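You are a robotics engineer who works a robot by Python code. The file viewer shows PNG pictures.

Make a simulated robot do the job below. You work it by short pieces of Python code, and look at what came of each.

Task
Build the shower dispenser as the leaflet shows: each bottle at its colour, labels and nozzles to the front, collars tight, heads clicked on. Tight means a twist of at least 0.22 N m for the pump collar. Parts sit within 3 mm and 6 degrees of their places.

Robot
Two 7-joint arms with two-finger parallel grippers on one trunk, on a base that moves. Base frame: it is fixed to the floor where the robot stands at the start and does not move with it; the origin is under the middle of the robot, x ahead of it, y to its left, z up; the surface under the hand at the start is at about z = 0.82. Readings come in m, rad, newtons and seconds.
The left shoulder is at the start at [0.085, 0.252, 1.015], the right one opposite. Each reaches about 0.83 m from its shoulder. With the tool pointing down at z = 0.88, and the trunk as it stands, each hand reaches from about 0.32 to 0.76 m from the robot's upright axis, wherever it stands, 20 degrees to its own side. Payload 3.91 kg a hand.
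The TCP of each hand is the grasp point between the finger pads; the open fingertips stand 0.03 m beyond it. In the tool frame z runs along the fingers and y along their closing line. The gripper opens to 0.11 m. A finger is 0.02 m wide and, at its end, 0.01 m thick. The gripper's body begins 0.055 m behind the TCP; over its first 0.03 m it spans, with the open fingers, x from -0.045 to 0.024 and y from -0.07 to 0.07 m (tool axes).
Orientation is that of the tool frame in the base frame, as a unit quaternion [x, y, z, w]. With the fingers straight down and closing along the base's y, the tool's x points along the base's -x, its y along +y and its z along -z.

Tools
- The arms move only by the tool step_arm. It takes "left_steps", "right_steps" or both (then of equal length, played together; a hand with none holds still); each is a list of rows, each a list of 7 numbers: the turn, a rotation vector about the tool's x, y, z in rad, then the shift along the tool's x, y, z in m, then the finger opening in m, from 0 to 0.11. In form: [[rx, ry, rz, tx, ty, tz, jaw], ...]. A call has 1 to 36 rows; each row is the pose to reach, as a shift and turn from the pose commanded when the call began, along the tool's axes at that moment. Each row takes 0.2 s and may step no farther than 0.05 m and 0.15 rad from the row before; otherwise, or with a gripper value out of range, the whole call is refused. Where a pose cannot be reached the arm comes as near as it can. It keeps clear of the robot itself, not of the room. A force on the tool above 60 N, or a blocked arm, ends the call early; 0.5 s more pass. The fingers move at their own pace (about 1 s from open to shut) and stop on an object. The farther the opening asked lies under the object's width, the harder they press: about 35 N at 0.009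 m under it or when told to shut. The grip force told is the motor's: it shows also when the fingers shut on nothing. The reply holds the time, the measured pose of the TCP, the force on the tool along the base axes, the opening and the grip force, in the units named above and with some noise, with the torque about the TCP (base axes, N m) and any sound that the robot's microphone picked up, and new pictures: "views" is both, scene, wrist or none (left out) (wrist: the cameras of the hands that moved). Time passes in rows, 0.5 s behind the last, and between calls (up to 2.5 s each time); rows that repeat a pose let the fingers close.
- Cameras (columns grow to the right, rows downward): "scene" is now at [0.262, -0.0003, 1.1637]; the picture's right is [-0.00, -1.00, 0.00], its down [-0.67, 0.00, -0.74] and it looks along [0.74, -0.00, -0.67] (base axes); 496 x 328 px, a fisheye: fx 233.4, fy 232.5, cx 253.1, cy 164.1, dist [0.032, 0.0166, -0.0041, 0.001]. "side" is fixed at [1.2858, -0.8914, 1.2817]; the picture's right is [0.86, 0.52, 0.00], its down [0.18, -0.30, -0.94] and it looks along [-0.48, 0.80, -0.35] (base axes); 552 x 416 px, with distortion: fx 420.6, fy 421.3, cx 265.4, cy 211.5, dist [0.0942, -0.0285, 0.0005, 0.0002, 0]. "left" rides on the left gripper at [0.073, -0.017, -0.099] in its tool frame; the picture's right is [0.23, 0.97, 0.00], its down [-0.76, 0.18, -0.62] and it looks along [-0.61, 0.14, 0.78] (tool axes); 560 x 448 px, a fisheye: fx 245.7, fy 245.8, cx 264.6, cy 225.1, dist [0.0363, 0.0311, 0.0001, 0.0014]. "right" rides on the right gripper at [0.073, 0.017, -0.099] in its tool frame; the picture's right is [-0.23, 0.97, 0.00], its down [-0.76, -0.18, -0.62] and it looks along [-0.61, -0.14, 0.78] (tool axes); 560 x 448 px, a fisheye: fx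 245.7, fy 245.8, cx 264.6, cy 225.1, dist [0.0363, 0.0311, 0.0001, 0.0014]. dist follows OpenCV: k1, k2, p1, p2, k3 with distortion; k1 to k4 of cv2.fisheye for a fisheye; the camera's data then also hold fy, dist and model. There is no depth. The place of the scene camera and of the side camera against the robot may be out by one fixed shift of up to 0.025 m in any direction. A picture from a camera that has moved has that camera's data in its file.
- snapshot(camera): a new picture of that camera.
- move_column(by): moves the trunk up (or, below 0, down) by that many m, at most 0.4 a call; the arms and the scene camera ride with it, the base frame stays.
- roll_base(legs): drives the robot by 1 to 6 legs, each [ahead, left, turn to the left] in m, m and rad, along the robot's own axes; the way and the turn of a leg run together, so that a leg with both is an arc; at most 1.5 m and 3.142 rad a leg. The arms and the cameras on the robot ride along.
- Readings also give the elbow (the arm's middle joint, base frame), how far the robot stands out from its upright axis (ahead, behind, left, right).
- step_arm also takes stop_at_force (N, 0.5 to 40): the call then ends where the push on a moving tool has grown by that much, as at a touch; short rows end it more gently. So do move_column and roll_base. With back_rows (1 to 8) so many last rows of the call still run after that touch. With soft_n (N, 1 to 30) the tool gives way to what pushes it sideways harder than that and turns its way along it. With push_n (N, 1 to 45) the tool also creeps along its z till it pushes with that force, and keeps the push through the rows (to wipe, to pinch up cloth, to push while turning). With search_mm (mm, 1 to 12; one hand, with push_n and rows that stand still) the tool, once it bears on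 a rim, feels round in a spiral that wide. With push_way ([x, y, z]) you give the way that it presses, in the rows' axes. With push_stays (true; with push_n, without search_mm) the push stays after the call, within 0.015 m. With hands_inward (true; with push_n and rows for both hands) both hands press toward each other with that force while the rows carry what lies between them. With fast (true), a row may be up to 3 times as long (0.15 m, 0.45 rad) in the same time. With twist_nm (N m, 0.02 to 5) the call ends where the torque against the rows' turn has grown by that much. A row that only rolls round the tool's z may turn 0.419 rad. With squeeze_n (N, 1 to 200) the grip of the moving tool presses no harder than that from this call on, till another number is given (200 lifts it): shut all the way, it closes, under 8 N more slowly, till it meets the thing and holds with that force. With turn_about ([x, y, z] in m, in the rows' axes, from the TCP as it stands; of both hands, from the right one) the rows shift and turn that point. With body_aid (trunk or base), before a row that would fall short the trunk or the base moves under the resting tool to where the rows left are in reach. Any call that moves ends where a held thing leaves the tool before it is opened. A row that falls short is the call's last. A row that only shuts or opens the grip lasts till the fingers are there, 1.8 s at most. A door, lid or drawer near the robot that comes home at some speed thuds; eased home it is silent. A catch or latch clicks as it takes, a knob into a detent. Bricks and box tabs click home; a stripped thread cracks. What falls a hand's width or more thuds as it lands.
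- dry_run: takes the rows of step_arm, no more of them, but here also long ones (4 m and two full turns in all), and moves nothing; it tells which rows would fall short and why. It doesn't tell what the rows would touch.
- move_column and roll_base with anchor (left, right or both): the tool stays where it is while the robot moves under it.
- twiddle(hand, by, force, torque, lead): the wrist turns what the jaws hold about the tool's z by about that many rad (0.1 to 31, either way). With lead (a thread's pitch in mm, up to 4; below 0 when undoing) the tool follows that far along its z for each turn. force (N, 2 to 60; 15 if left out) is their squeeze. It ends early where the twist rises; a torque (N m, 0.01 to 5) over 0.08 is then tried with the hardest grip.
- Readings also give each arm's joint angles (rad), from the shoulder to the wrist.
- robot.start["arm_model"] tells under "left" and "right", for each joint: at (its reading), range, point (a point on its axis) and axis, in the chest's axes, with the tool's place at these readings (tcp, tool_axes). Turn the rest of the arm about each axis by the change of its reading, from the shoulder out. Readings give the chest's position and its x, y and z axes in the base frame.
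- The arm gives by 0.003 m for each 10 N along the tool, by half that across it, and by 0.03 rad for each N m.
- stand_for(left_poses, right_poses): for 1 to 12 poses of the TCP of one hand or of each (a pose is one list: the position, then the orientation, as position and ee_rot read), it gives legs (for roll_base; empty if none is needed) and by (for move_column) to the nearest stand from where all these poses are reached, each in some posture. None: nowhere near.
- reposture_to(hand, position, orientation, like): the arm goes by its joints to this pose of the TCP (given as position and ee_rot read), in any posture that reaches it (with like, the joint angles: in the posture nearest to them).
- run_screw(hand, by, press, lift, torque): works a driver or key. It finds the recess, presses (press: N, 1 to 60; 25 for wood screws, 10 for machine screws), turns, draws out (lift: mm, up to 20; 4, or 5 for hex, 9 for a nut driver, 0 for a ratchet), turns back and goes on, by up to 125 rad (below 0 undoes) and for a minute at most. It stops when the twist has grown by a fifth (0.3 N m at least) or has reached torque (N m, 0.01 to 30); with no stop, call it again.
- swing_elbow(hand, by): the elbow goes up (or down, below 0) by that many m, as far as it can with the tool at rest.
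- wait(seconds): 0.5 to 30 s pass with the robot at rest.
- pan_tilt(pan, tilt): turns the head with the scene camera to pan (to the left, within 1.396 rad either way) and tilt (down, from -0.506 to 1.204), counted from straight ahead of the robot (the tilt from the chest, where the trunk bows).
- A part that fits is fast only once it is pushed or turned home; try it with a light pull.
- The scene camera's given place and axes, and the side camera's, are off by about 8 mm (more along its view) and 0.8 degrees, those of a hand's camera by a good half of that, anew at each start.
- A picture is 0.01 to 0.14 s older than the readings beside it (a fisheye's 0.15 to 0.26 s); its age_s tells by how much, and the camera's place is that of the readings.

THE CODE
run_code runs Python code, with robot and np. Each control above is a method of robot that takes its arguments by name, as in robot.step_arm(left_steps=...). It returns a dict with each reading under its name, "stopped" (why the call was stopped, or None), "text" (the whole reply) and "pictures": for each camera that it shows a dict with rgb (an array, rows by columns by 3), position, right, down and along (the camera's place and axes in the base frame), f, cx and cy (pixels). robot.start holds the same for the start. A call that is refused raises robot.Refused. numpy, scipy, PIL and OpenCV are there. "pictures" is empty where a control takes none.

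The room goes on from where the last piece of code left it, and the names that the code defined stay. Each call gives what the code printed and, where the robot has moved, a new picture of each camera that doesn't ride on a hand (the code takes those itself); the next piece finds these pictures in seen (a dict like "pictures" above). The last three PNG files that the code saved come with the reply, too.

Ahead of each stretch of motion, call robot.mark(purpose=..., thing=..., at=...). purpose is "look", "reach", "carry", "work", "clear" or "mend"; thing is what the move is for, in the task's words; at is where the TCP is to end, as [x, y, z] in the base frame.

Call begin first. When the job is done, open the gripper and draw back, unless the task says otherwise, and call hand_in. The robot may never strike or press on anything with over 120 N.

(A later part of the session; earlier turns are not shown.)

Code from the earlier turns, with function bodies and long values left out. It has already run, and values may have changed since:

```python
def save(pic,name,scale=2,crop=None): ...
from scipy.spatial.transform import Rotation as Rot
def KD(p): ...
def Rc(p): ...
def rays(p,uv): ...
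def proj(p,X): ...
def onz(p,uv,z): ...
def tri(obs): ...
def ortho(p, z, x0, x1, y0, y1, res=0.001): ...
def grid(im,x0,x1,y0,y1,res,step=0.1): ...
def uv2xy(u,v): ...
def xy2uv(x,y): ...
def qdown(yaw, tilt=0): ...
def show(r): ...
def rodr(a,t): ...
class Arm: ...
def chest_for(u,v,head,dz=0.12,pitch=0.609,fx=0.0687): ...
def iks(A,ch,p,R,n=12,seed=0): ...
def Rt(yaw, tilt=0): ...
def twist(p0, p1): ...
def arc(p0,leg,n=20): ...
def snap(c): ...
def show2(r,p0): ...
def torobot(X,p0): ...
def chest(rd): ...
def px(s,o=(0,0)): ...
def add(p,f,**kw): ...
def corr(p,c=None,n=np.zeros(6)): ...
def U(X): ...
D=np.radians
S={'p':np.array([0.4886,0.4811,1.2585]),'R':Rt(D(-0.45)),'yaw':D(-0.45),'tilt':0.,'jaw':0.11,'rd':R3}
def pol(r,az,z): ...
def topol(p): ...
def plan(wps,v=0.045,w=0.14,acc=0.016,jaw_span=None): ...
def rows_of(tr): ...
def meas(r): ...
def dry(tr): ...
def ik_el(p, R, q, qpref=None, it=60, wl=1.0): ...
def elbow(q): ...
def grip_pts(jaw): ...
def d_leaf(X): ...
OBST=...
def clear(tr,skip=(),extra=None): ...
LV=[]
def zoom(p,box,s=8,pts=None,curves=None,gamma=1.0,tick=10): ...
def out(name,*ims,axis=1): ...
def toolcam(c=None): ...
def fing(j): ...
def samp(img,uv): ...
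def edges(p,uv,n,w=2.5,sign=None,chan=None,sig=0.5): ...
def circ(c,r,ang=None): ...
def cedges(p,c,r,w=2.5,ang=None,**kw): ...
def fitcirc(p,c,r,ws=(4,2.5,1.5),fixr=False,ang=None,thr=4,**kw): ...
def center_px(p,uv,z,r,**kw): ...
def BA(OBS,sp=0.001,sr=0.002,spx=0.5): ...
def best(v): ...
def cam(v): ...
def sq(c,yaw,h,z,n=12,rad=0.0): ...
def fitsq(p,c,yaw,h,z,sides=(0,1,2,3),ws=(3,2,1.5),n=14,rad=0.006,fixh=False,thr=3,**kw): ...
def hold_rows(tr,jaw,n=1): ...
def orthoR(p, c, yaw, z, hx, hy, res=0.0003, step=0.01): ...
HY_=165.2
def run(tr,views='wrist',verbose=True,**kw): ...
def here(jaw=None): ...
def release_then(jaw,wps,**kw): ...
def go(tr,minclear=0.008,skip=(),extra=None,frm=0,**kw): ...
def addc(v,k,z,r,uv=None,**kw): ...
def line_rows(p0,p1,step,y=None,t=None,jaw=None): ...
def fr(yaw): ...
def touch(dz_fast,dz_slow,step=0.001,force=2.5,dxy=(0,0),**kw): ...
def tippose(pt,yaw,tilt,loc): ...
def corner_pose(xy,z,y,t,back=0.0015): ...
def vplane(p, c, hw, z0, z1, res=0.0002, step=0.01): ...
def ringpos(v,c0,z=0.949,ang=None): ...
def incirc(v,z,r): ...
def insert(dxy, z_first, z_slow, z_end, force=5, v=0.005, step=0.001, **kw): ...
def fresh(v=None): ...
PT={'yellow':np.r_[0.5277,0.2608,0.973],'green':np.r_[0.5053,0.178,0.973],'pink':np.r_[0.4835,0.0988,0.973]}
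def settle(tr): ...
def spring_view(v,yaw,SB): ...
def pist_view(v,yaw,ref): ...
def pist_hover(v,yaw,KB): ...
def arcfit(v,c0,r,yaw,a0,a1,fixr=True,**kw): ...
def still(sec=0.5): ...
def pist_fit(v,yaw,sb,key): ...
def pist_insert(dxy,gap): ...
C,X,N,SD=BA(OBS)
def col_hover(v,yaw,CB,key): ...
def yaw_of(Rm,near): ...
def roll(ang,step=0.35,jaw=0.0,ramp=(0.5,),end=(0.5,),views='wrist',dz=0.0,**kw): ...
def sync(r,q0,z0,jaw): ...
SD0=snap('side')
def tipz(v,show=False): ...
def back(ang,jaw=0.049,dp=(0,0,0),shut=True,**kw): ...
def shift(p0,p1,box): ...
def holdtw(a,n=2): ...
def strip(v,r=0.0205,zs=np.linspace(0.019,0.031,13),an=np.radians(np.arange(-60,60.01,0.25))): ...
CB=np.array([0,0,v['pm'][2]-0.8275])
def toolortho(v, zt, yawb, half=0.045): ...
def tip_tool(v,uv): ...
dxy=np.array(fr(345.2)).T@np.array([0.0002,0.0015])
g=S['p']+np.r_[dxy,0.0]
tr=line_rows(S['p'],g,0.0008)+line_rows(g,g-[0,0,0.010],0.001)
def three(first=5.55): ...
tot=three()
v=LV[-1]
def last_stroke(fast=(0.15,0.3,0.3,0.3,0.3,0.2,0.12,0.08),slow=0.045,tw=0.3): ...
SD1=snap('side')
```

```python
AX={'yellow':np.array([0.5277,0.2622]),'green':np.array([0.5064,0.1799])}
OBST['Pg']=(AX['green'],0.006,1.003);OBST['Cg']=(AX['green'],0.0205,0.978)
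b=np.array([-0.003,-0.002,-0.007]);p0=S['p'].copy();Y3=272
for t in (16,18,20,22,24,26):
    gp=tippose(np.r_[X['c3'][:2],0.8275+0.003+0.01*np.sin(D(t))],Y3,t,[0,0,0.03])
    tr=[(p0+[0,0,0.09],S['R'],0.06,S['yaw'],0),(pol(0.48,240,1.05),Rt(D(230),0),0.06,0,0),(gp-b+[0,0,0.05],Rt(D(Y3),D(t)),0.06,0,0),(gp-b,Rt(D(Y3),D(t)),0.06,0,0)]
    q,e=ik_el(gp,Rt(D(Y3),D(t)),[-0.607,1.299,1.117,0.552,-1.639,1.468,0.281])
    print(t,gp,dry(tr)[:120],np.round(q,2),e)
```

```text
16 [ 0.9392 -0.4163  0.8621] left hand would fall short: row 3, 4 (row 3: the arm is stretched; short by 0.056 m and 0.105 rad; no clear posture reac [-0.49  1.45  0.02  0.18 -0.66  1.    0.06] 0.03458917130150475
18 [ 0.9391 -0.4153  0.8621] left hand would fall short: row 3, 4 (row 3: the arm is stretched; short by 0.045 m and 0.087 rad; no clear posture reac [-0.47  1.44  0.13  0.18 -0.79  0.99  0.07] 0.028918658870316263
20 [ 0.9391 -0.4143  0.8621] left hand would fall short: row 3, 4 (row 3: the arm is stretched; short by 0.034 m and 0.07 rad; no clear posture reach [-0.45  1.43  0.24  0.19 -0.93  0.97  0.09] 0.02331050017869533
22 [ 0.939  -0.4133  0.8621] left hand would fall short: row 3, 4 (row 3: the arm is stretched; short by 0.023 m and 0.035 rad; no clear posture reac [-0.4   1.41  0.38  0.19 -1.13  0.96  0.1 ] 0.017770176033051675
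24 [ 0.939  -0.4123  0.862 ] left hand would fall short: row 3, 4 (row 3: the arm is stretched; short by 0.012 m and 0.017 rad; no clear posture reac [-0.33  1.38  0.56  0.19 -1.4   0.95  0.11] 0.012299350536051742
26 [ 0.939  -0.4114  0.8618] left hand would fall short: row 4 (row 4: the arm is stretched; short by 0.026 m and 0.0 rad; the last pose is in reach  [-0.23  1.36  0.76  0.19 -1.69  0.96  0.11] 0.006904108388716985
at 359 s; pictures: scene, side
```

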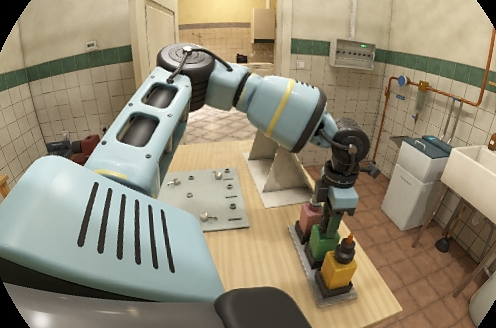

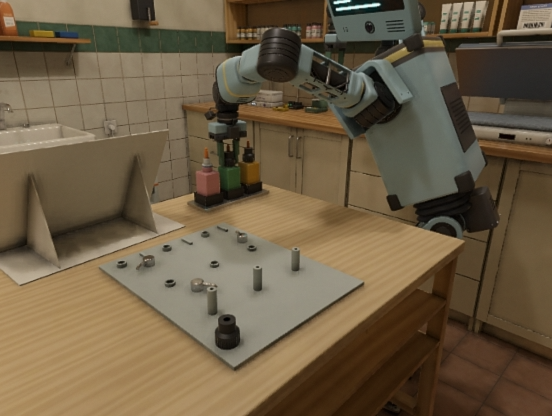

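```python
T3=32
gp=tippose(np.r_[X['c3'][:2],0.8275+0.003+0.01*np.sin(D(T3))],Y3,T3,[0,0,0.03]);ax3=Rt(D(Y3),D(T3))[:,2]
q,e=ik_el(gp,Rt(D(Y3),D(T3)),[-0.607,1.299,1.117,0.552,-1.639,1.468,0.281]);print(gp,np.round(q,2),e)
hov=gp-b-0.04*ax3+[0,0,0.006]
wps=[(p0+[0,0,0.045],157,0,0.062),(p0+[0.016,-0.004,0.078],163,0,0.062),(np.array([0.62,0.08,1.05]),190,4,0.062),(np.array([0.80,-0.17,1.0]),238,18,0.062),(hov+[-0.018,0.04,0.035],266,30,0.062),(hov,Y3,T3,0.062)]
tr=release_then(0.062,wps)
print(len(tr),dry(tr+[(gp-b,Rt(D(Y3),D(T3)),0.062,0,0)]),clear(tr[1:],skip=('green',)),clear([(gp,Rt(D(Y3),D(T3)),0.062,0,0)]))
# the placing pose at the pink bottle, same lean
for yp in (180,190,200):
    pp=tippose(np.r_[PT['pink'][:2],0.9416+0.003+0.01*np.sin(D(T3))],yp,T3,[0,0,0.03])
    q,e=ik_el(pp,Rt(D(yp),D(T3)),S['rd']['left_joint angles']);print(yp,np.round(q,2),e,clear([(pp,Rt(D(yp),D(T3)),0.062,0,0)],skip=('Pp',)))
```

```text
[ 0.9389 -0.4086  0.8612] [-0.46  1.19  1.12  0.54 -2.    0.93  0.34] 7.735454005668781e-05
23 every row is in reach {'Cg': (0.009, 0), 'Pp': (0.019, 0), 'Cy': (0.019, 0), 'c3': (0.02, 21), 'yellow': (0.022, 0)} {'tray': (0.004, 0), 'c3': (0.01, 0), 'post3': (0.015, 0), 'z2': (0.057, 0), 'post2': (0.061, 0)}
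180 [ 0.27  1.47  0.29  2.07 -1.89  1.19  0.52] 5.104280307597481e-05 {'Cg': (0.011, 0), 'green': (0.013, 0), 'pink': (0.013, 0), 'Pg': (0.025, 0), 'Cy': (0.084, 0)}
190 [ 0.27  1.6   0.21  2.11 -1.95  1.15  0.82] 1.5237849548852395e-05 {'Cg': (0.006, 0), 'pink': (0.013, 0), 'green': (0.014, 0), 'Pg': (0.019, 0), 'Cy': (0.068, 0)}
200 [ 0.18  1.77  0.2   2.13 -1.97  1.09  1.13] 4.399346025757546e-06 {'Cg': (0.006, 0), 'pink': (0.013, 0), 'Pg': (0.014, 0), 'green': (0.016, 0), 'Cy': (0.054, 0)}
at 359 s; pictures: scene, side
```

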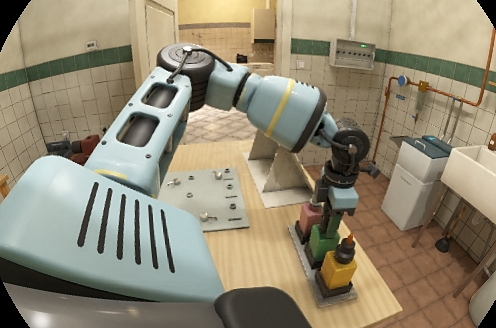

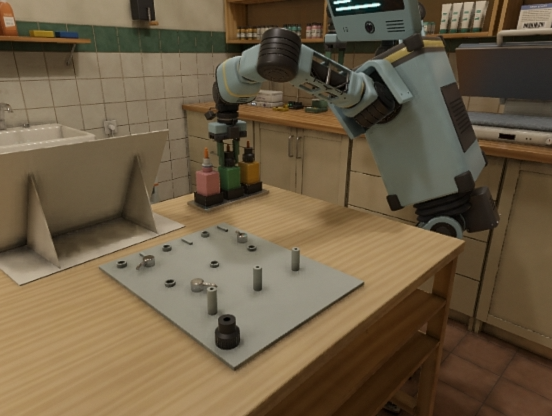

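```python
robot.mark(purpose='reach',thing='pump collar',at=[float(x) for x in gp])
r=go(tr,minclear=0.008,skip=('green',))
v=still()
pc=cam(v)
c,rr,m,e=fitcirc(pc,np.r_[X['c3'][:2],0.871],0.0057,sign=1,thr=2);print('hole',c,rr,m,(c-v['pm'])[:2]@np.array(fr(Y3)).T)
out('a.png',zoom(v,(200,90,360,260),5,curves=[e,proj(pc,circ(np.r_[c[:2],0.8275],0.0205))],gamma=0.7),zoom(snap('side'),(182,130,275,215),8))
```

```text
23 rows; every row is in reach {'Cg': (0.009, 1), 'yellow': (0.012, 0), 'Cy': (0.012, 0), 'pink': (0.014, 0), 'Pp': (0.019, 0)}
t 365.3 pos [ 0.9407 -0.3851  0.9006] d mm [-0.4  0.4 -7.6] dr mrad [0.5 9.1 1.3] spread [0.4 0.8 0.3]
  q [-0.581, 1.047, 1.375, 0.883, -2.171, 1.101, 0.478] elbow [1.0278, 0.0102, 1.0619] chest z 1.1445
  F [0.4, 0.2, 0.0] T [-0.01, 0.0, -0.02] jaw 0.0618 0.0 stopped: None  view 103
settle: px [-0.6577 -0.4164] mm [-0.4  0.2 -0. ] t 365.8 F [-0.48, -0.12, 0.09]
hole [ 0.9382 -0.4227  0.871 ] 0.005713675385730016 0.04945763309837714 [ 0.0377 -0.0034]
at 366 s; pictures: scene, side, a.png
```

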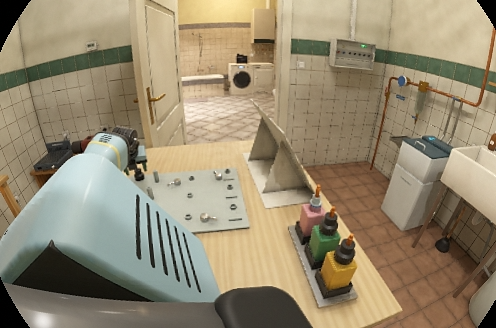

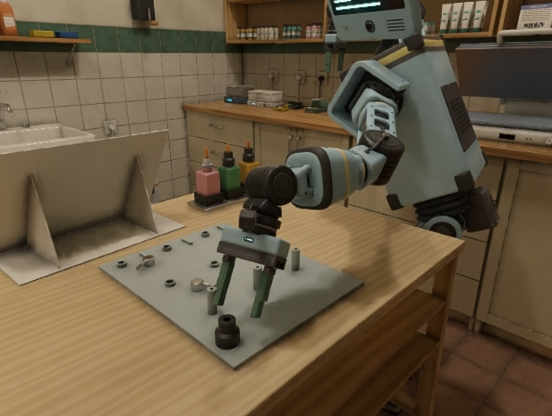

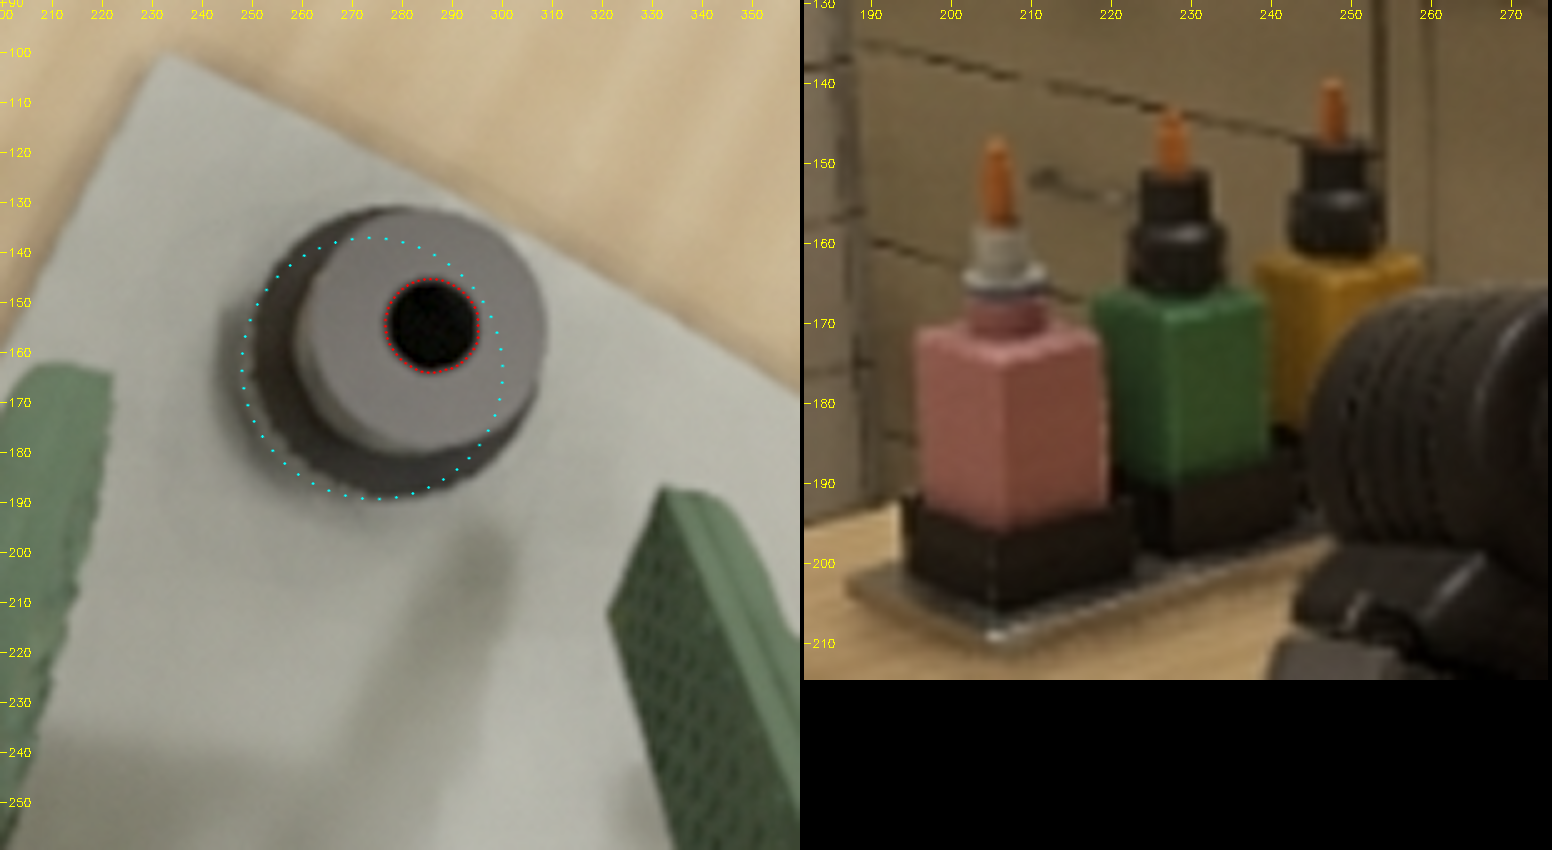

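```python
C3=c.copy()
gp=tippose(np.r_[c[:2]+0.003*fr(Y3)[0],0.8275+0.0035+0.01*np.sin(D(T3))],Y3,T3,[0,0,0.03])
g=gp-S['bias']
tr=plan([(g-0.022*ax3+[0,0,0.002],Y3,T3,0.062),(g,Y3,T3,0.062)],v=0.014,acc=0.008)
tr=hold_rows(tr,0.0)
r=go(tr,minclear=0.003,skip=('c3',),squeeze_n=25)
v=LV[-1];pc=cam(v)
ch,rh,mh,eh=fitcirc(pc,np.r_[C3[:2],0.871],0.0057,sign=1,thr=2);print('hole',ch,rh,mh)
CBt=v['Rm'].T@(np.r_[ch[:2],0.8275]-v['pm']);UPt=v['Rm'].T@np.array([0,0,1.]);print(CBt,UPt,np.degrees(np.arctan2(UPt[0],-UPt[2])))
VG3=v
out('a.png',zoom(v,(200,110,350,280),5,curves=[eh,proj(pc,circ(np.r_[ch[:2],0.846],0.0205))],gamma=0.7),zoom(snap('side'),(195,280,275,360),9))
```

```text
7 rows; every row is in reach {'tray': (0.013, 6), 'post3': (0.019, 5), 'z2': (0.064, 6), 'post2': (0.067, 5), 'h2': (0.082, 5)}
t 368.5 pos [ 0.9374 -0.4099  0.8624] d mm [-1.2  0.4 -7. ] dr mrad [-0.2  7.8 -0.4] spread [0.8 0.7 0.1]
  q [-0.367, 1.194, 1.141, 0.511, -2.08, 0.941, 0.311] elbow [0.9746, -0.0045, 1.0589] chest z 1.1445
  F [-0.2, -0.2, -0.2] T [0.03, -0.01, -0.02] jaw 0.0403 22.3 stopped: None  view 105
hole [ 0.9376 -0.4228  0.871 ] 0.005819824806579133 0.05382891286934688
[-0.0075  0.      0.0364] [ 0.5299  0.0078 -0.848 ] 31.998839821671904
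at 369 s; pictures: scene, side, a.png
```

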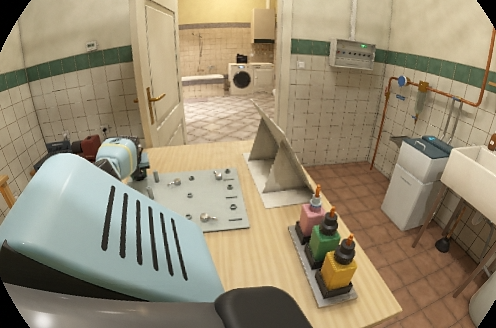

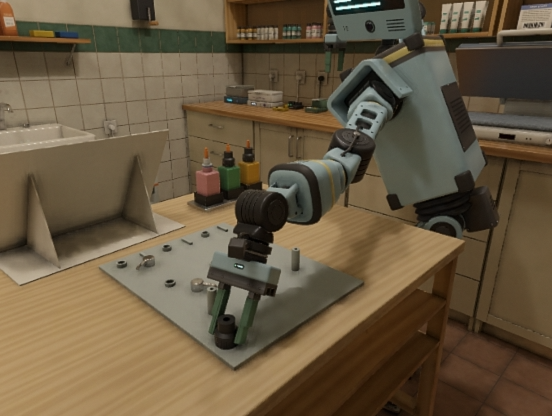

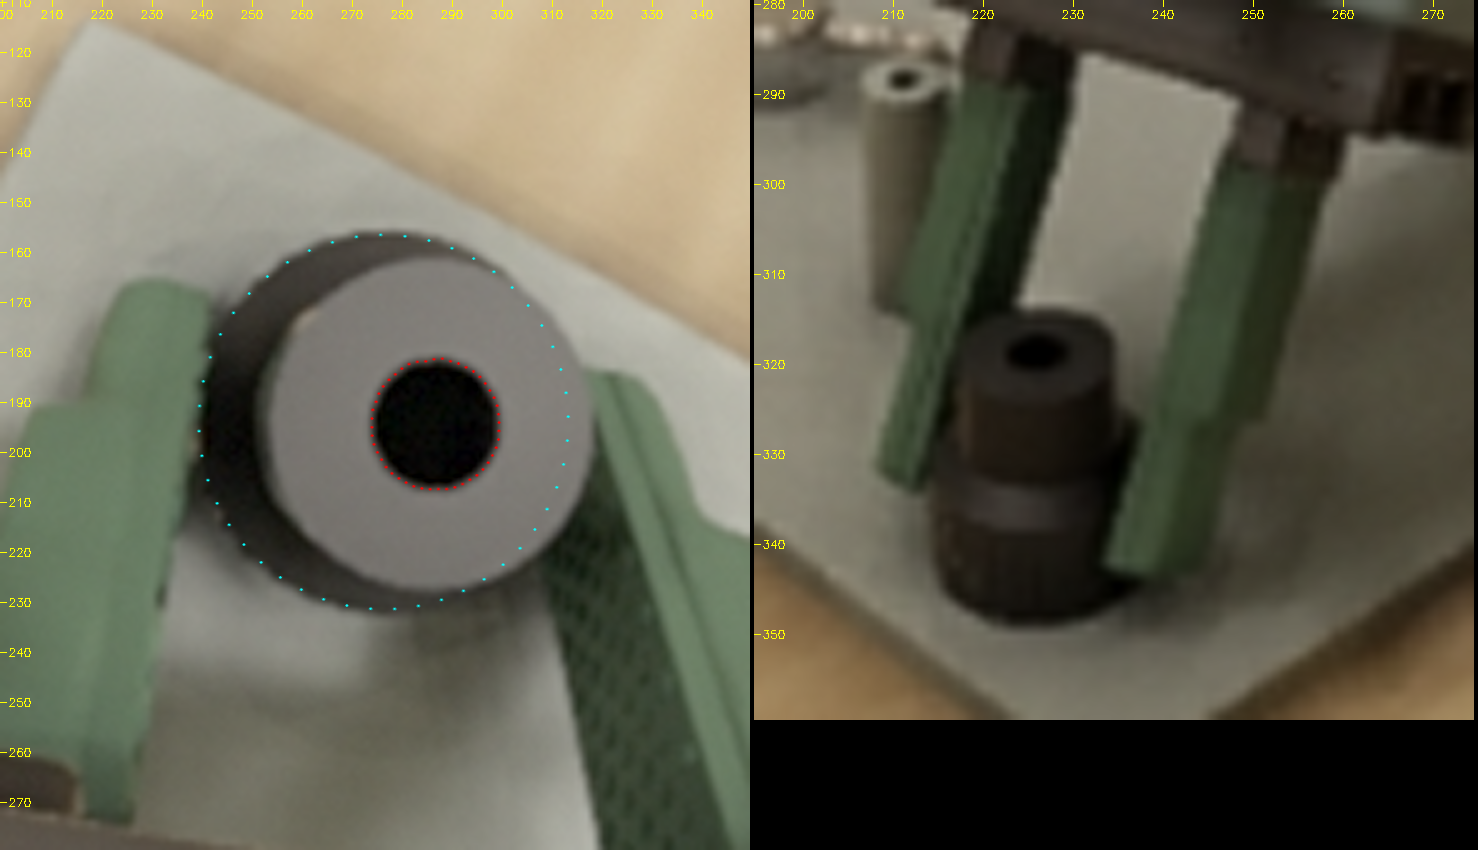

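```python
OBST.pop('c3',None)
def body_dense():
    P=[[x,y,-0.055] for x in np.linspace(-0.045,0.024,15) for y in np.linspace(-0.07,0.07,29)]
    P+=[[-0.045,y,z] for z in np.linspace(-0.085,-0.055,7) for y in np.linspace(-0.07,0.07,29)]
    P+=[[x,s*0.07,z] for z in np.linspace(-0.085,-0.055,7) for x in np.linspace(-0.045,0.024,15) for s in(-1,1)]
    return np.array(P)
BD=body_dense()
e1=np.cross([0,1,0],UPt);e1/=np.linalg.norm(e1);e2=np.cross(UPt,e1)
COL=np.array([CBt+0.0205*(np.cos(a)*e1+np.sin(a)*e2) for a in np.arange(0,6.28,0.785)]+[CBt])
for yp in (160,165,170,175,180):
    pp=tippose(np.r_[PT['pink'][:2],0.9416],yp,T3,CBt)
    print(yp,clear([(pp,Rt(D(yp),D(T3)),0.056,0,0)],skip=('Pp',),extra=BD))
YP=170
b=np.array([-0.002,-0.001,-0.005]);p0=S['p'].copy()
hov=tippose(np.r_[PT['pink'][:2]+[0,0.001],1.010],YP,T3,CBt)-b
wps=[(p0+[0,0.004,0.03],Y3,T3,0),(p0+[-0.008,0.025,0.08],270,T3,0),(np.array([0.82,-0.20,1.01]),243,T3,0),(np.array([0.64,0.0,1.068]),198,T3,0),(hov+[0.026,-0.012,0.012],174,T3,0),(hov,YP,T3,0)]
tr=plan(wps)
print(len(tr),dry(tr+[(hov-[0,0,0.072],Rt(D(YP),D(T3)),0,0,0)]),clear(tr[2:],extra=np.r_[COL,BD]))
```

```text
160 {'pink': (0.014, 0), 'green': (0.017, 0), 'Cg': (0.023, 0), 'Pg': (0.034, 0), 'leaf': (0.074, 0)}
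165 {'pink': (0.014, 0), 'green': (0.016, 0), 'Cg': (0.021, 0), 'Pg': (0.032, 0), 'leaf': (0.08, 0)}
170 {'pink': (0.014, 0), 'green': (0.016, 0), 'Cg': (0.02, 0), 'Pg': (0.031, 0), 'leaf': (0.087, 0)}
175 {'pink': (0.014, 0), 'green': (0.016, 0), 'Cg': (0.017, 0), 'Pg': (0.03, 0), 'Cy': (0.088, 0)}
180 {'pink': (0.014, 0), 'Cg': (0.014, 0), 'green': (0.016, 0), 'Pg': (0.027, 0), 'Cy': (0.082, 0)}
21 every row is in reach {'Pp': (0.012, 18), 'post3': (0.052, 0), 'Cg': (0.055, 18), 'Pg': (0.057, 18), 'post2': (0.077, 3)}
at 369 s; pictures: scene, side
```

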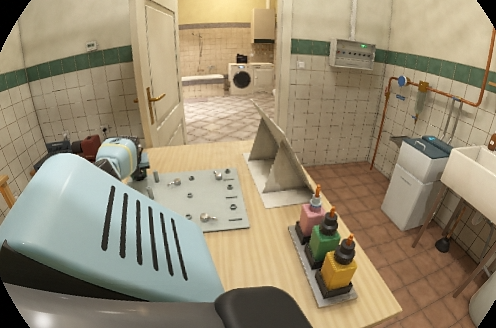

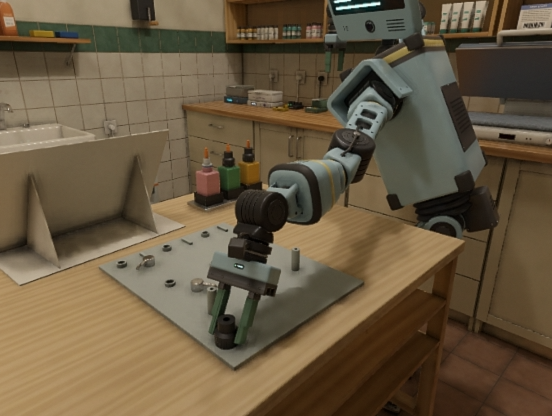

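```python
robot.mark(purpose='carry',thing='pump collar',at=[float(x) for x in tippose(np.r_[PT['pink'][:2],0.9416],YP,T3,CBt)])
r=go(tr,minclear=0.005,extra=np.r_[COL,BD],frm=2)
v=still();pc=cam(v)
sb=v['pm']+v['Rm']@CBt;up=v['Rm']@UPt;F_=np.array(fr(165.2)).T
ch,rh,mh,eh=fitcirc(pc,sb+0.0435*up,0.0057,sign=1,thr=2);print('sb',sb,'up',up,'hole',(ch-sb-0.0435*up)[:2]@F_,rh,mh,'map',(PT['pink']-sb)[:2]@F_)
out('a.png',zoom(v,(190,120,340,270),6,curves=[eh,proj(pc,circ(np.r_[sb[:2],0.952],0.0155)),proj(pc,sq(sb,HY_,0.0268,0.926))],gamma=0.7),zoom(snap('scene'),(295,160,345,225),9),zoom(snap('side'),(190,128,222,175),13))
```

```text
21 rows; every row is in reach {'Pp': (0.012, 18), 'post3': (0.052, 0), 'Cg': (0.055, 18), 'Pg': (0.057, 18), 'post2': (0.077, 3)}
t 373.1 pos [0.4972 0.0952 1.0449] d mm [-1.8 -2.6 -4.9] dr mrad [3.  5.4 4.2] spread [0.4 0.1 0.9]
  q [-0.707, 1.56, 1.401, 1.988, -1.623, 1.23, 0.264] elbow [0.8832, -0.0158, 1.1396] chest z 1.1427
  F [-0.1, 0.0, -0.2] T [0.01, -0.02, 0.01] jaw 0.0403 21.5 stopped: None  view 106
settle: px [-0.4712  0.2465] mm [0.2 0.  0.3] t 373.6 F [0.32, 0.3, -0.12]
sb [0.4845 0.0975 1.0105] up [0.0077 0.0053 1.    ] hole [0.0001 0.0001] 0.006080310476892342 0.12557530748427884 map [ 0.0003 -0.0004]
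at 374 s; pictures: scene, side, a.png
```

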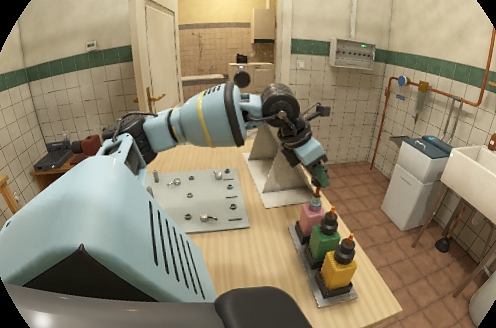

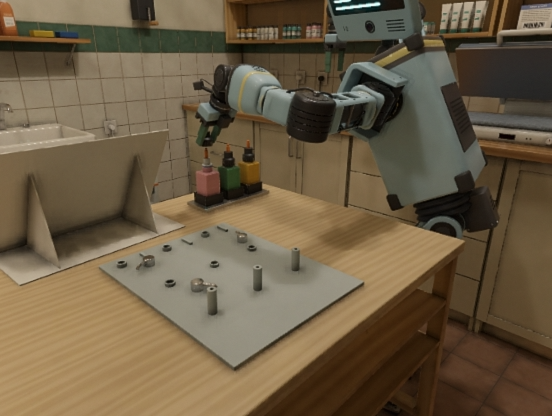

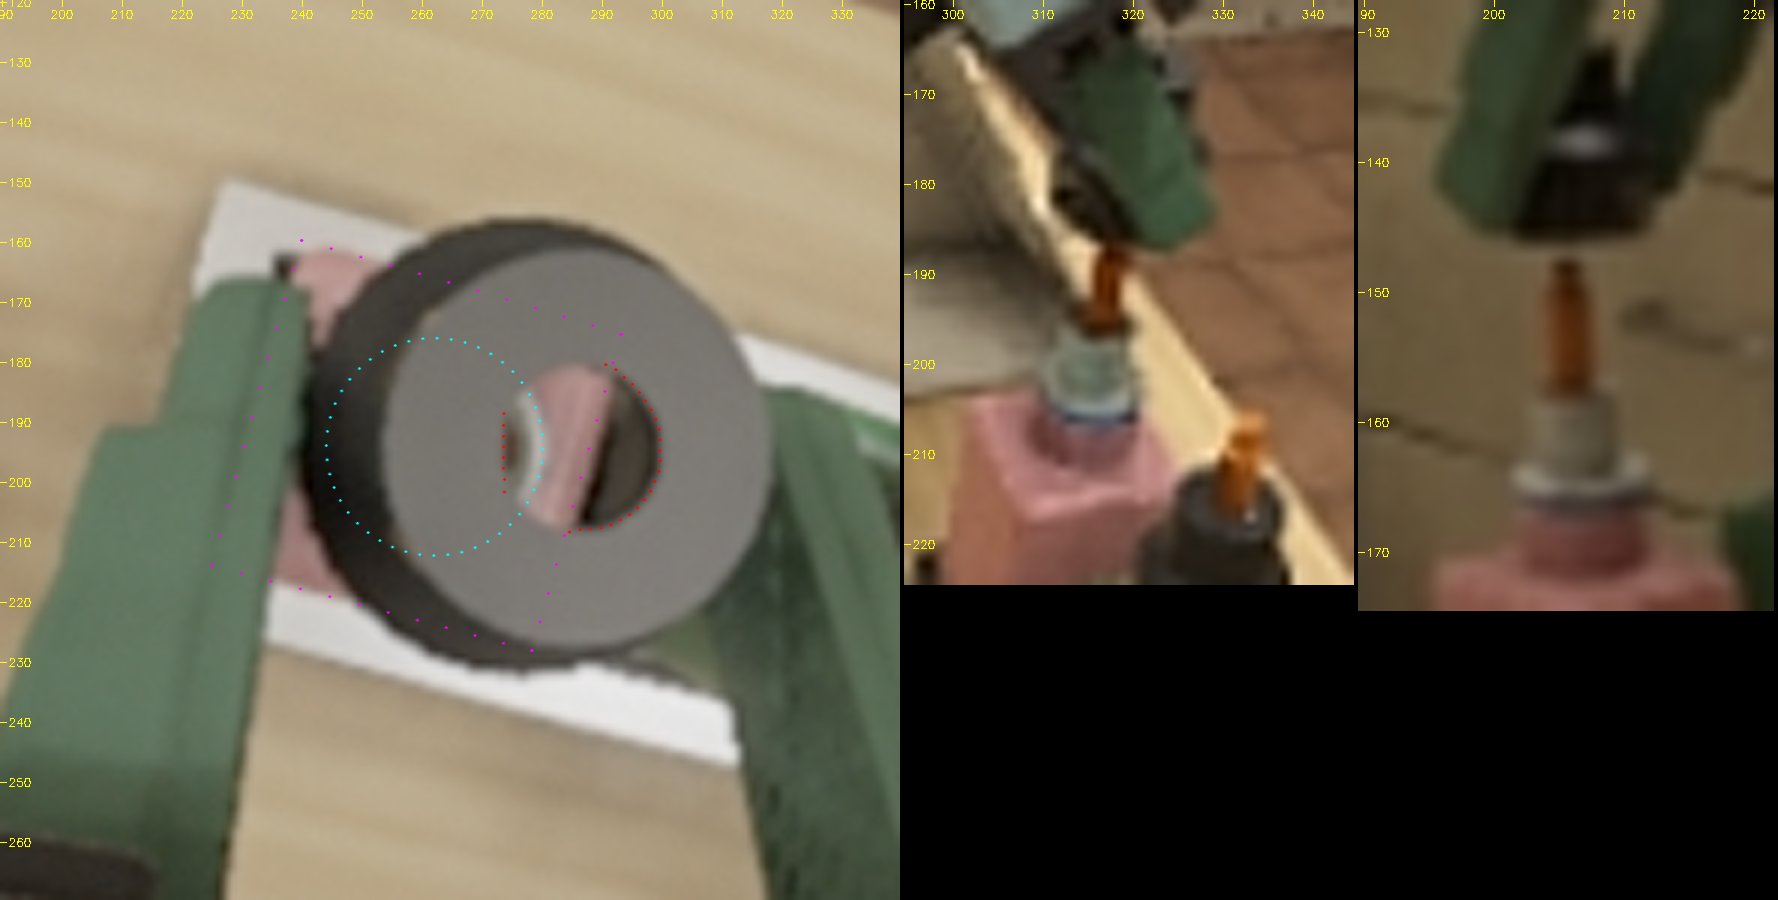

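```python
r=insert(np.array([0.0,0.0003]),1.028,0.999,0.969,force=6,step=0.0015)
v=LV[-1];pc=cam(v);sb=v['pm']+v['Rm']@CBt;print('sb',sb)
out('a.png',zoom(v,(200,120,350,270),6,curves=[proj(pc,sq(sb,HY_,0.0268,0.926)),proj(pc,circ(np.r_[sb[:2],1.003],0.00325))],gamma=0.7),zoom(snap('scene'),(295,170,345,235),9),zoom(snap('side'),(190,135,222,182),13))
```

```text
t 380.1 pos [0.4959 0.0955 0.9754] d mm [-3.1 -2.5  1.8] dr mrad [2.6 6.9 3.6] spread [0.6 0.6 0.9]
  q [-0.778, 1.538, 1.262, 2.012, -1.726, 1.04, 0.288] elbow [0.8906, -0.0201, 1.1335] chest z 1.1427
  F [0.0, -0.7, 0.9] T [0.04, -0.01, 0.01] jaw 0.0403 22.4 stopped: stopped in row 30 (left hand): the force on the tool changed by as much as was asked; the commanded pose now lies on the row's line, as far along as the tool got  view 108
sb [0.483  0.0978 0.9406]
at 380 s; pictures: scene, side, a.png
```

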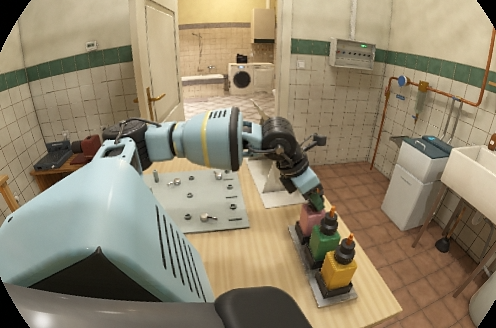

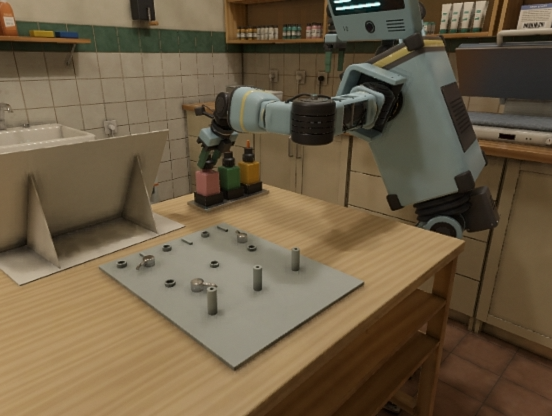

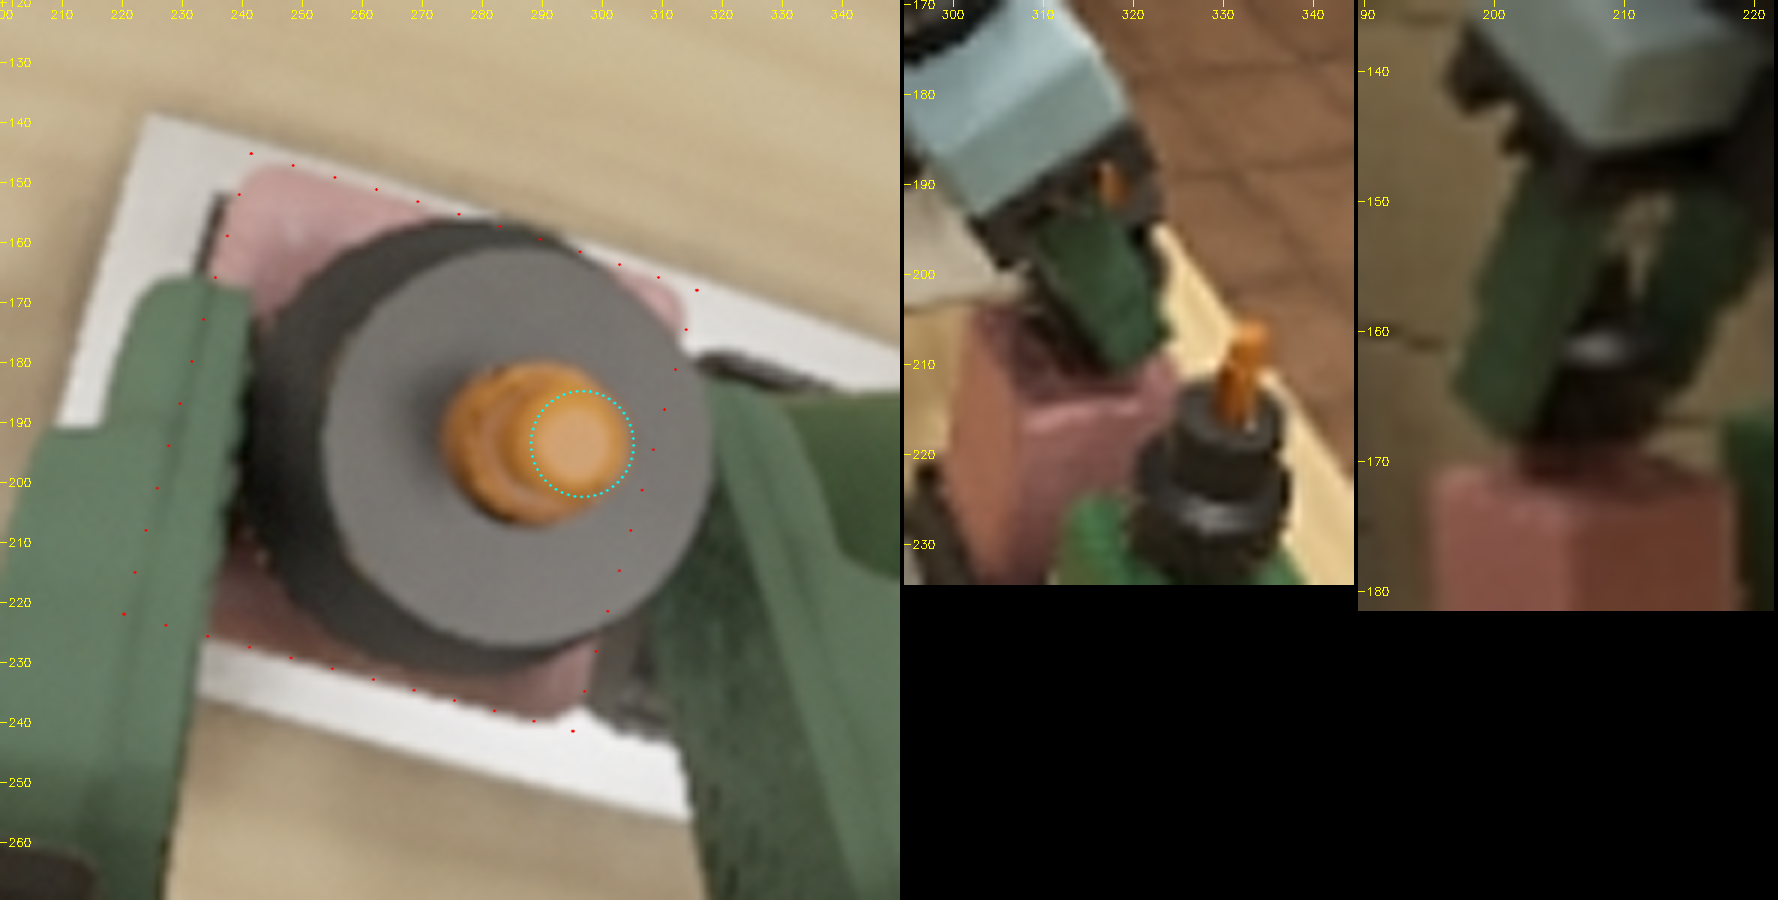

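```python
AX['pink']=np.array([0.4838,0.0978]);OBST['Pp']=(AX['pink'],0.006,1.003);OBST['Cp']=(AX['pink'],0.0205,0.985)
b=S['bias'].copy();J=0.054
tip0=S['p']+S['R']@np.array([0,0,0.03]);tip1=np.r_[AX['pink'],0.9412+0.005]-b
tr=[here(J)]
for s in (0.1,0.28,0.47,0.66,0.85,1.0):
    t=T3*(1-s);y=YP+27*s**1.5;tr.append((tippose(tip0+(tip1-tip0)*s,y,t,[0,0,0.03]),Rt(D(y),D(t)),J,D(y),D(t)))
for y in (216,238,260,282,299,307): tr.append((tr[-1][0],Rt(D(y),0),J,D(y),0.0))
print(dry(tr),clear(tr,skip=('Pp',),extra=BD))
print([round(float(np.linalg.norm(Rot.from_matrix(a[1].T@c[1]).as_rotvec())),3) for a,c in zip(tr,tr[1:])])
robot.mark(purpose='work',thing='pump collar',at=[0.484,0.098,0.969])
r=go(tr,minclear=0.004,skip=('Pp',),extra=BD,squeeze_n=14)
print([l for l in r['text'].split('\n') if 'allow' in l])
v=still();pc=cam(v)
sb=v['pm']+v['Rm']@np.array([0,0,0.035])
out('a.png',zoom(v,(220,130,340,290),6,curves=[proj(pc,circ(sb,0.0205)),proj(pc,circ(sb+[0,0,0.0435],0.0145))],gamma=0.7),toolortho(v,v['pm'][2]-0.926,345.2))
```

```text
every row is in reach {'Cp': (0.004, 3), 'Cg': (0.016, 3), 'pink': (0.017, 0), 'green': (0.019, 3), 'Pg': (0.026, 4)}
[0.058, 0.115, 0.134, 0.146, 0.158, 0.132, 0.332, 0.384, 0.384, 0.384, 0.297, 0.14]
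13 rows; every row is in reach {'Cp': (0.004, 3), 'Cg': (0.016, 3), 'pink': (0.017, 0), 'green': (0.019, 3), 'Pg': (0.026, 4)}
Traceback (most recent call last):
  File "code117", line 11, in <module>
    r=go(tr,minclear=0.004,skip=('Pp',),extra=BD,squeeze_n=14)
  File "code28", line 35, in go
    return run(tr,**kw)
  File "code28", line 7, in run
    r=robot.step_arm(left_steps=rows,**kw)
Refused: row 6 steps farther than a row can; nothing moved
at 380 s; pictures: scene, side
```

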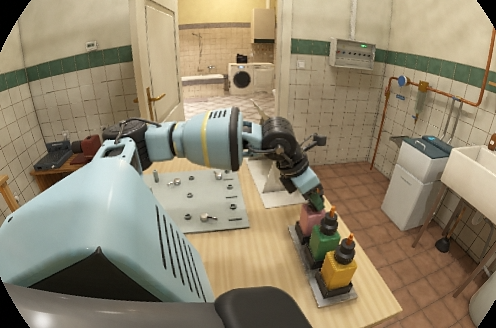

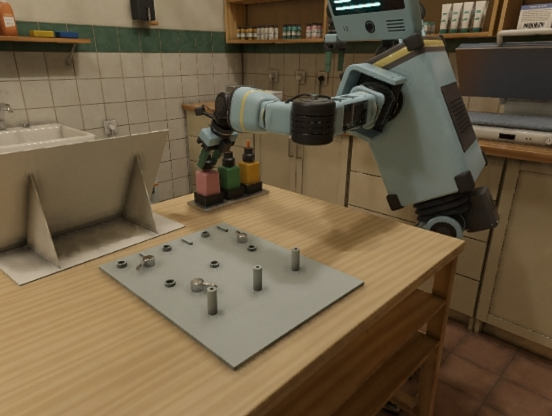

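```python
tr=[here(J)]
for s in (0.09,0.25,0.42,0.58,0.73,0.87,1.0):
    t=T3*(1-s);y=YP+30*s**1.5;tr.append((tippose(tip0+(tip1-tip0)*s,y,t,[0,0,0.03]),Rt(D(y),D(t)),J,D(y),D(t)))
for y in (217,239,261,283,299,307): tr.append((tr[-1][0],Rt(D(y),0),J,D(y),0.0))
print([round(float(np.linalg.norm(Rot.from_matrix(a[1].T@c[1]).as_rotvec())),3) for a,c in zip(tr,tr[1:])])
r=go(tr,minclear=0.003,skip=('Pp',),extra=BD,squeeze_n=14)
print([l for l in r['text'].split('\n') if 'allow' in l])
v=still();pc=cam(v)
sb=v['pm']+v['Rm']@np.array([0,0,0.035])
out('a.png',zoom(v,(220,130,340,290),6,curves=[proj(pc,circ(sb,0.0205)),proj(pc,circ(sb+[0,0,0.0435],0.0145))],gamma=0.7),toolortho(v,v['pm'][2]-0.926,345.2))
```

```text
[0.052, 0.103, 0.122, 0.126, 0.127, 0.126, 0.123, 0.297, 0.384, 0.384, 0.384, 0.279, 0.14]
14 rows; every row is in reach {'Cp': (0.004, 3), 'Cg': (0.016, 4), 'pink': (0.017, 0), 'green': (0.019, 3), 'Pg': (0.026, 4)}
t 383.6 pos [0.4835 0.0986 0.9759] d mm [-2.  -1.7 -4.9] dr mrad [2.4 8.  7.2] spread [0.5 0.2 0.5]
  q [-0.737, 1.899, 1.201, 1.646, -1.457, 1.531, 2.613] elbow [0.7809, 0.0081, 1.174] chest z 1.1432
  F [0.1, -0.8, 0.3] T [-0.04, 0.01, -0.01] jaw 0.0541 0.0 stopped: None  view 109
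["left joints allow a turn about the tool's z of: [5.585, -0.349]"]
settle: px [ 0.0151 -0.1567] mm [0.1 0.2 0.4] t 384.2 F [0.21, 0.25, -0.17]
at 384 s; pictures: scene, side, a.png
```

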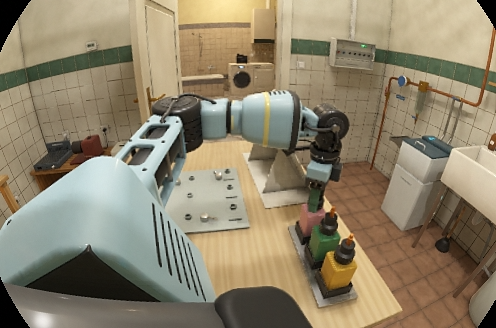

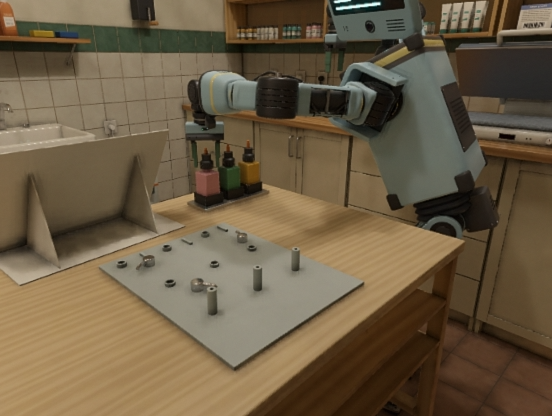

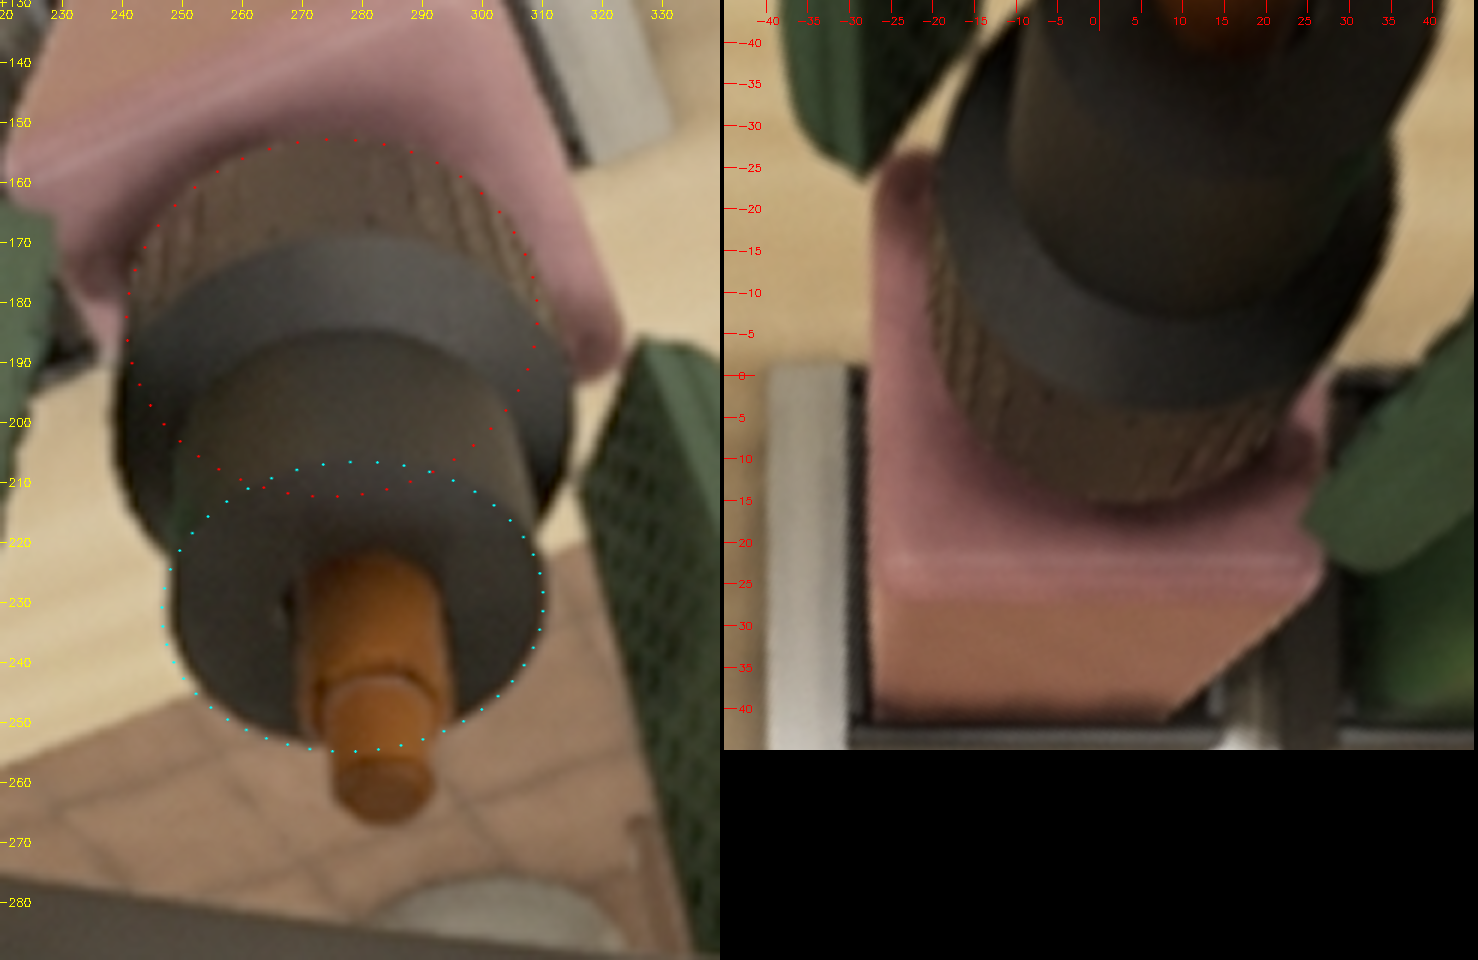

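```python
g=S['p']+np.r_[0.0004*fr(307)[0]-0.0003*fr(307)[1],-0.0003]
r=run([(g,S['R'],0.0,S['yaw'],0.0)],squeeze_n=14)
assert r['left_gripper_width']<0.042
tot=0
for k in range(3):
    if k: back(5.65,dp=(0,0,0.001))
    y0=S['yaw'];r=roll(5.45 if k==0 else 5.65,step=0.33,push_n=4,twist_nm=0.15,squeeze_n=14);tot+=y0-S['yaw']
    if r['stopped']: break
print('total',tot)
v=LV[-1]
out('a.png',zoom(v,(230,140,330,300),5,gamma=0.7),zoom(snap('side'),(190,135,222,182),14))
```

```text
t 385.3 pos [0.484  0.0976 0.9769] d mm [-1.5 -2.2 -3.6] dr mrad [1.8 9.2 1.7] spread [0.9 0.7 0.6]
  q [-0.735, 1.897, 1.199, 1.646, -1.459, 1.531, 2.606] elbow [0.7792, 0.0077, 1.174] chest z 1.144
  F [-0.7, 0.6, 0.6] T [0.0, -0.02, 0.01] jaw 0.0404 13.5 stopped: None  view 111
18 every row is in reach
t 389.6 pos [0.4836 0.0982 0.9744] yaw -5.3 turned 5.45 dz mm -2.50 q [-0.576, 1.93, 0.981, 1.644, -1.401, 1.463, -2.855]
  F [0.6, 0.0, 3.6] T [-0.01, -0.04, 0.04] jaw 0.0404 13.1 stopped: None
{"left joints allow a turn about the tool's z of": [0.0, -6.283], 'stops so far': 1}
17 every row is in reach
t 394.3 pos [0.4837 0.0976 0.9741] yaw 318.6 turned -5.65 dz mm -0.29 q [-0.443, 1.969, 0.787, 1.646, -1.344, 1.389, 2.784]
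  F [-0.3, -0.7, -0.3] T [-0.01, 0.01, -0.03] jaw 0.0404 13.6 stopped: None
{"left joints allow a turn about the tool's z of": [5.76, -0.175], 'stops so far': 1}
19 every row is in reach
t 398.7 pos [0.4839 0.098  0.9724] yaw -5.0 turned 5.65 dz mm -1.68 q [-0.459, 1.967, 0.801, 1.642, -1.344, 1.391, -2.866]
  F [0.4, 1.7, 3.8] T [-0.02, -0.03, 0.01] jaw 0.0404 13.3 stopped: None
{"left joints allow a turn about the tool's z of": [0.0, -6.283], 'stops so far': 1}
17 every row is in reach
t 403.4 pos [0.4837 0.0979 0.9727] yaw 318.6 turned -5.65 dz mm 0.25 q [-0.209, 2.129, 0.389, 1.642, -1.141, 1.197, 2.712]
  F [0.0, 0.6, 0.0] T [-0.01, 0.01, -0.01] jaw 0.0403 14.0 stopped: None
{"left joints allow a turn about the tool's z of": [5.76, -0.524], 'stops so far': 1}
19 every row is in reach
t 407.9 pos [0.4834 0.0982 0.9706] yaw -5.2 turned 5.65 dz mm -2.12 q [-0.384, 1.997, 0.695, 1.642, -1.304, 1.349, -2.882]
  F [1.1, 0.8, 4.7] T [0.03, -0.03, 0.03] jaw 0.0403 13.1 stopped: None
{"left joints allow a turn about the tool's z of": [0.0, -6.283], 'stops so far': 1}
total 16.751069337011263
at 408 s; pictures: scene, side, a.png
```

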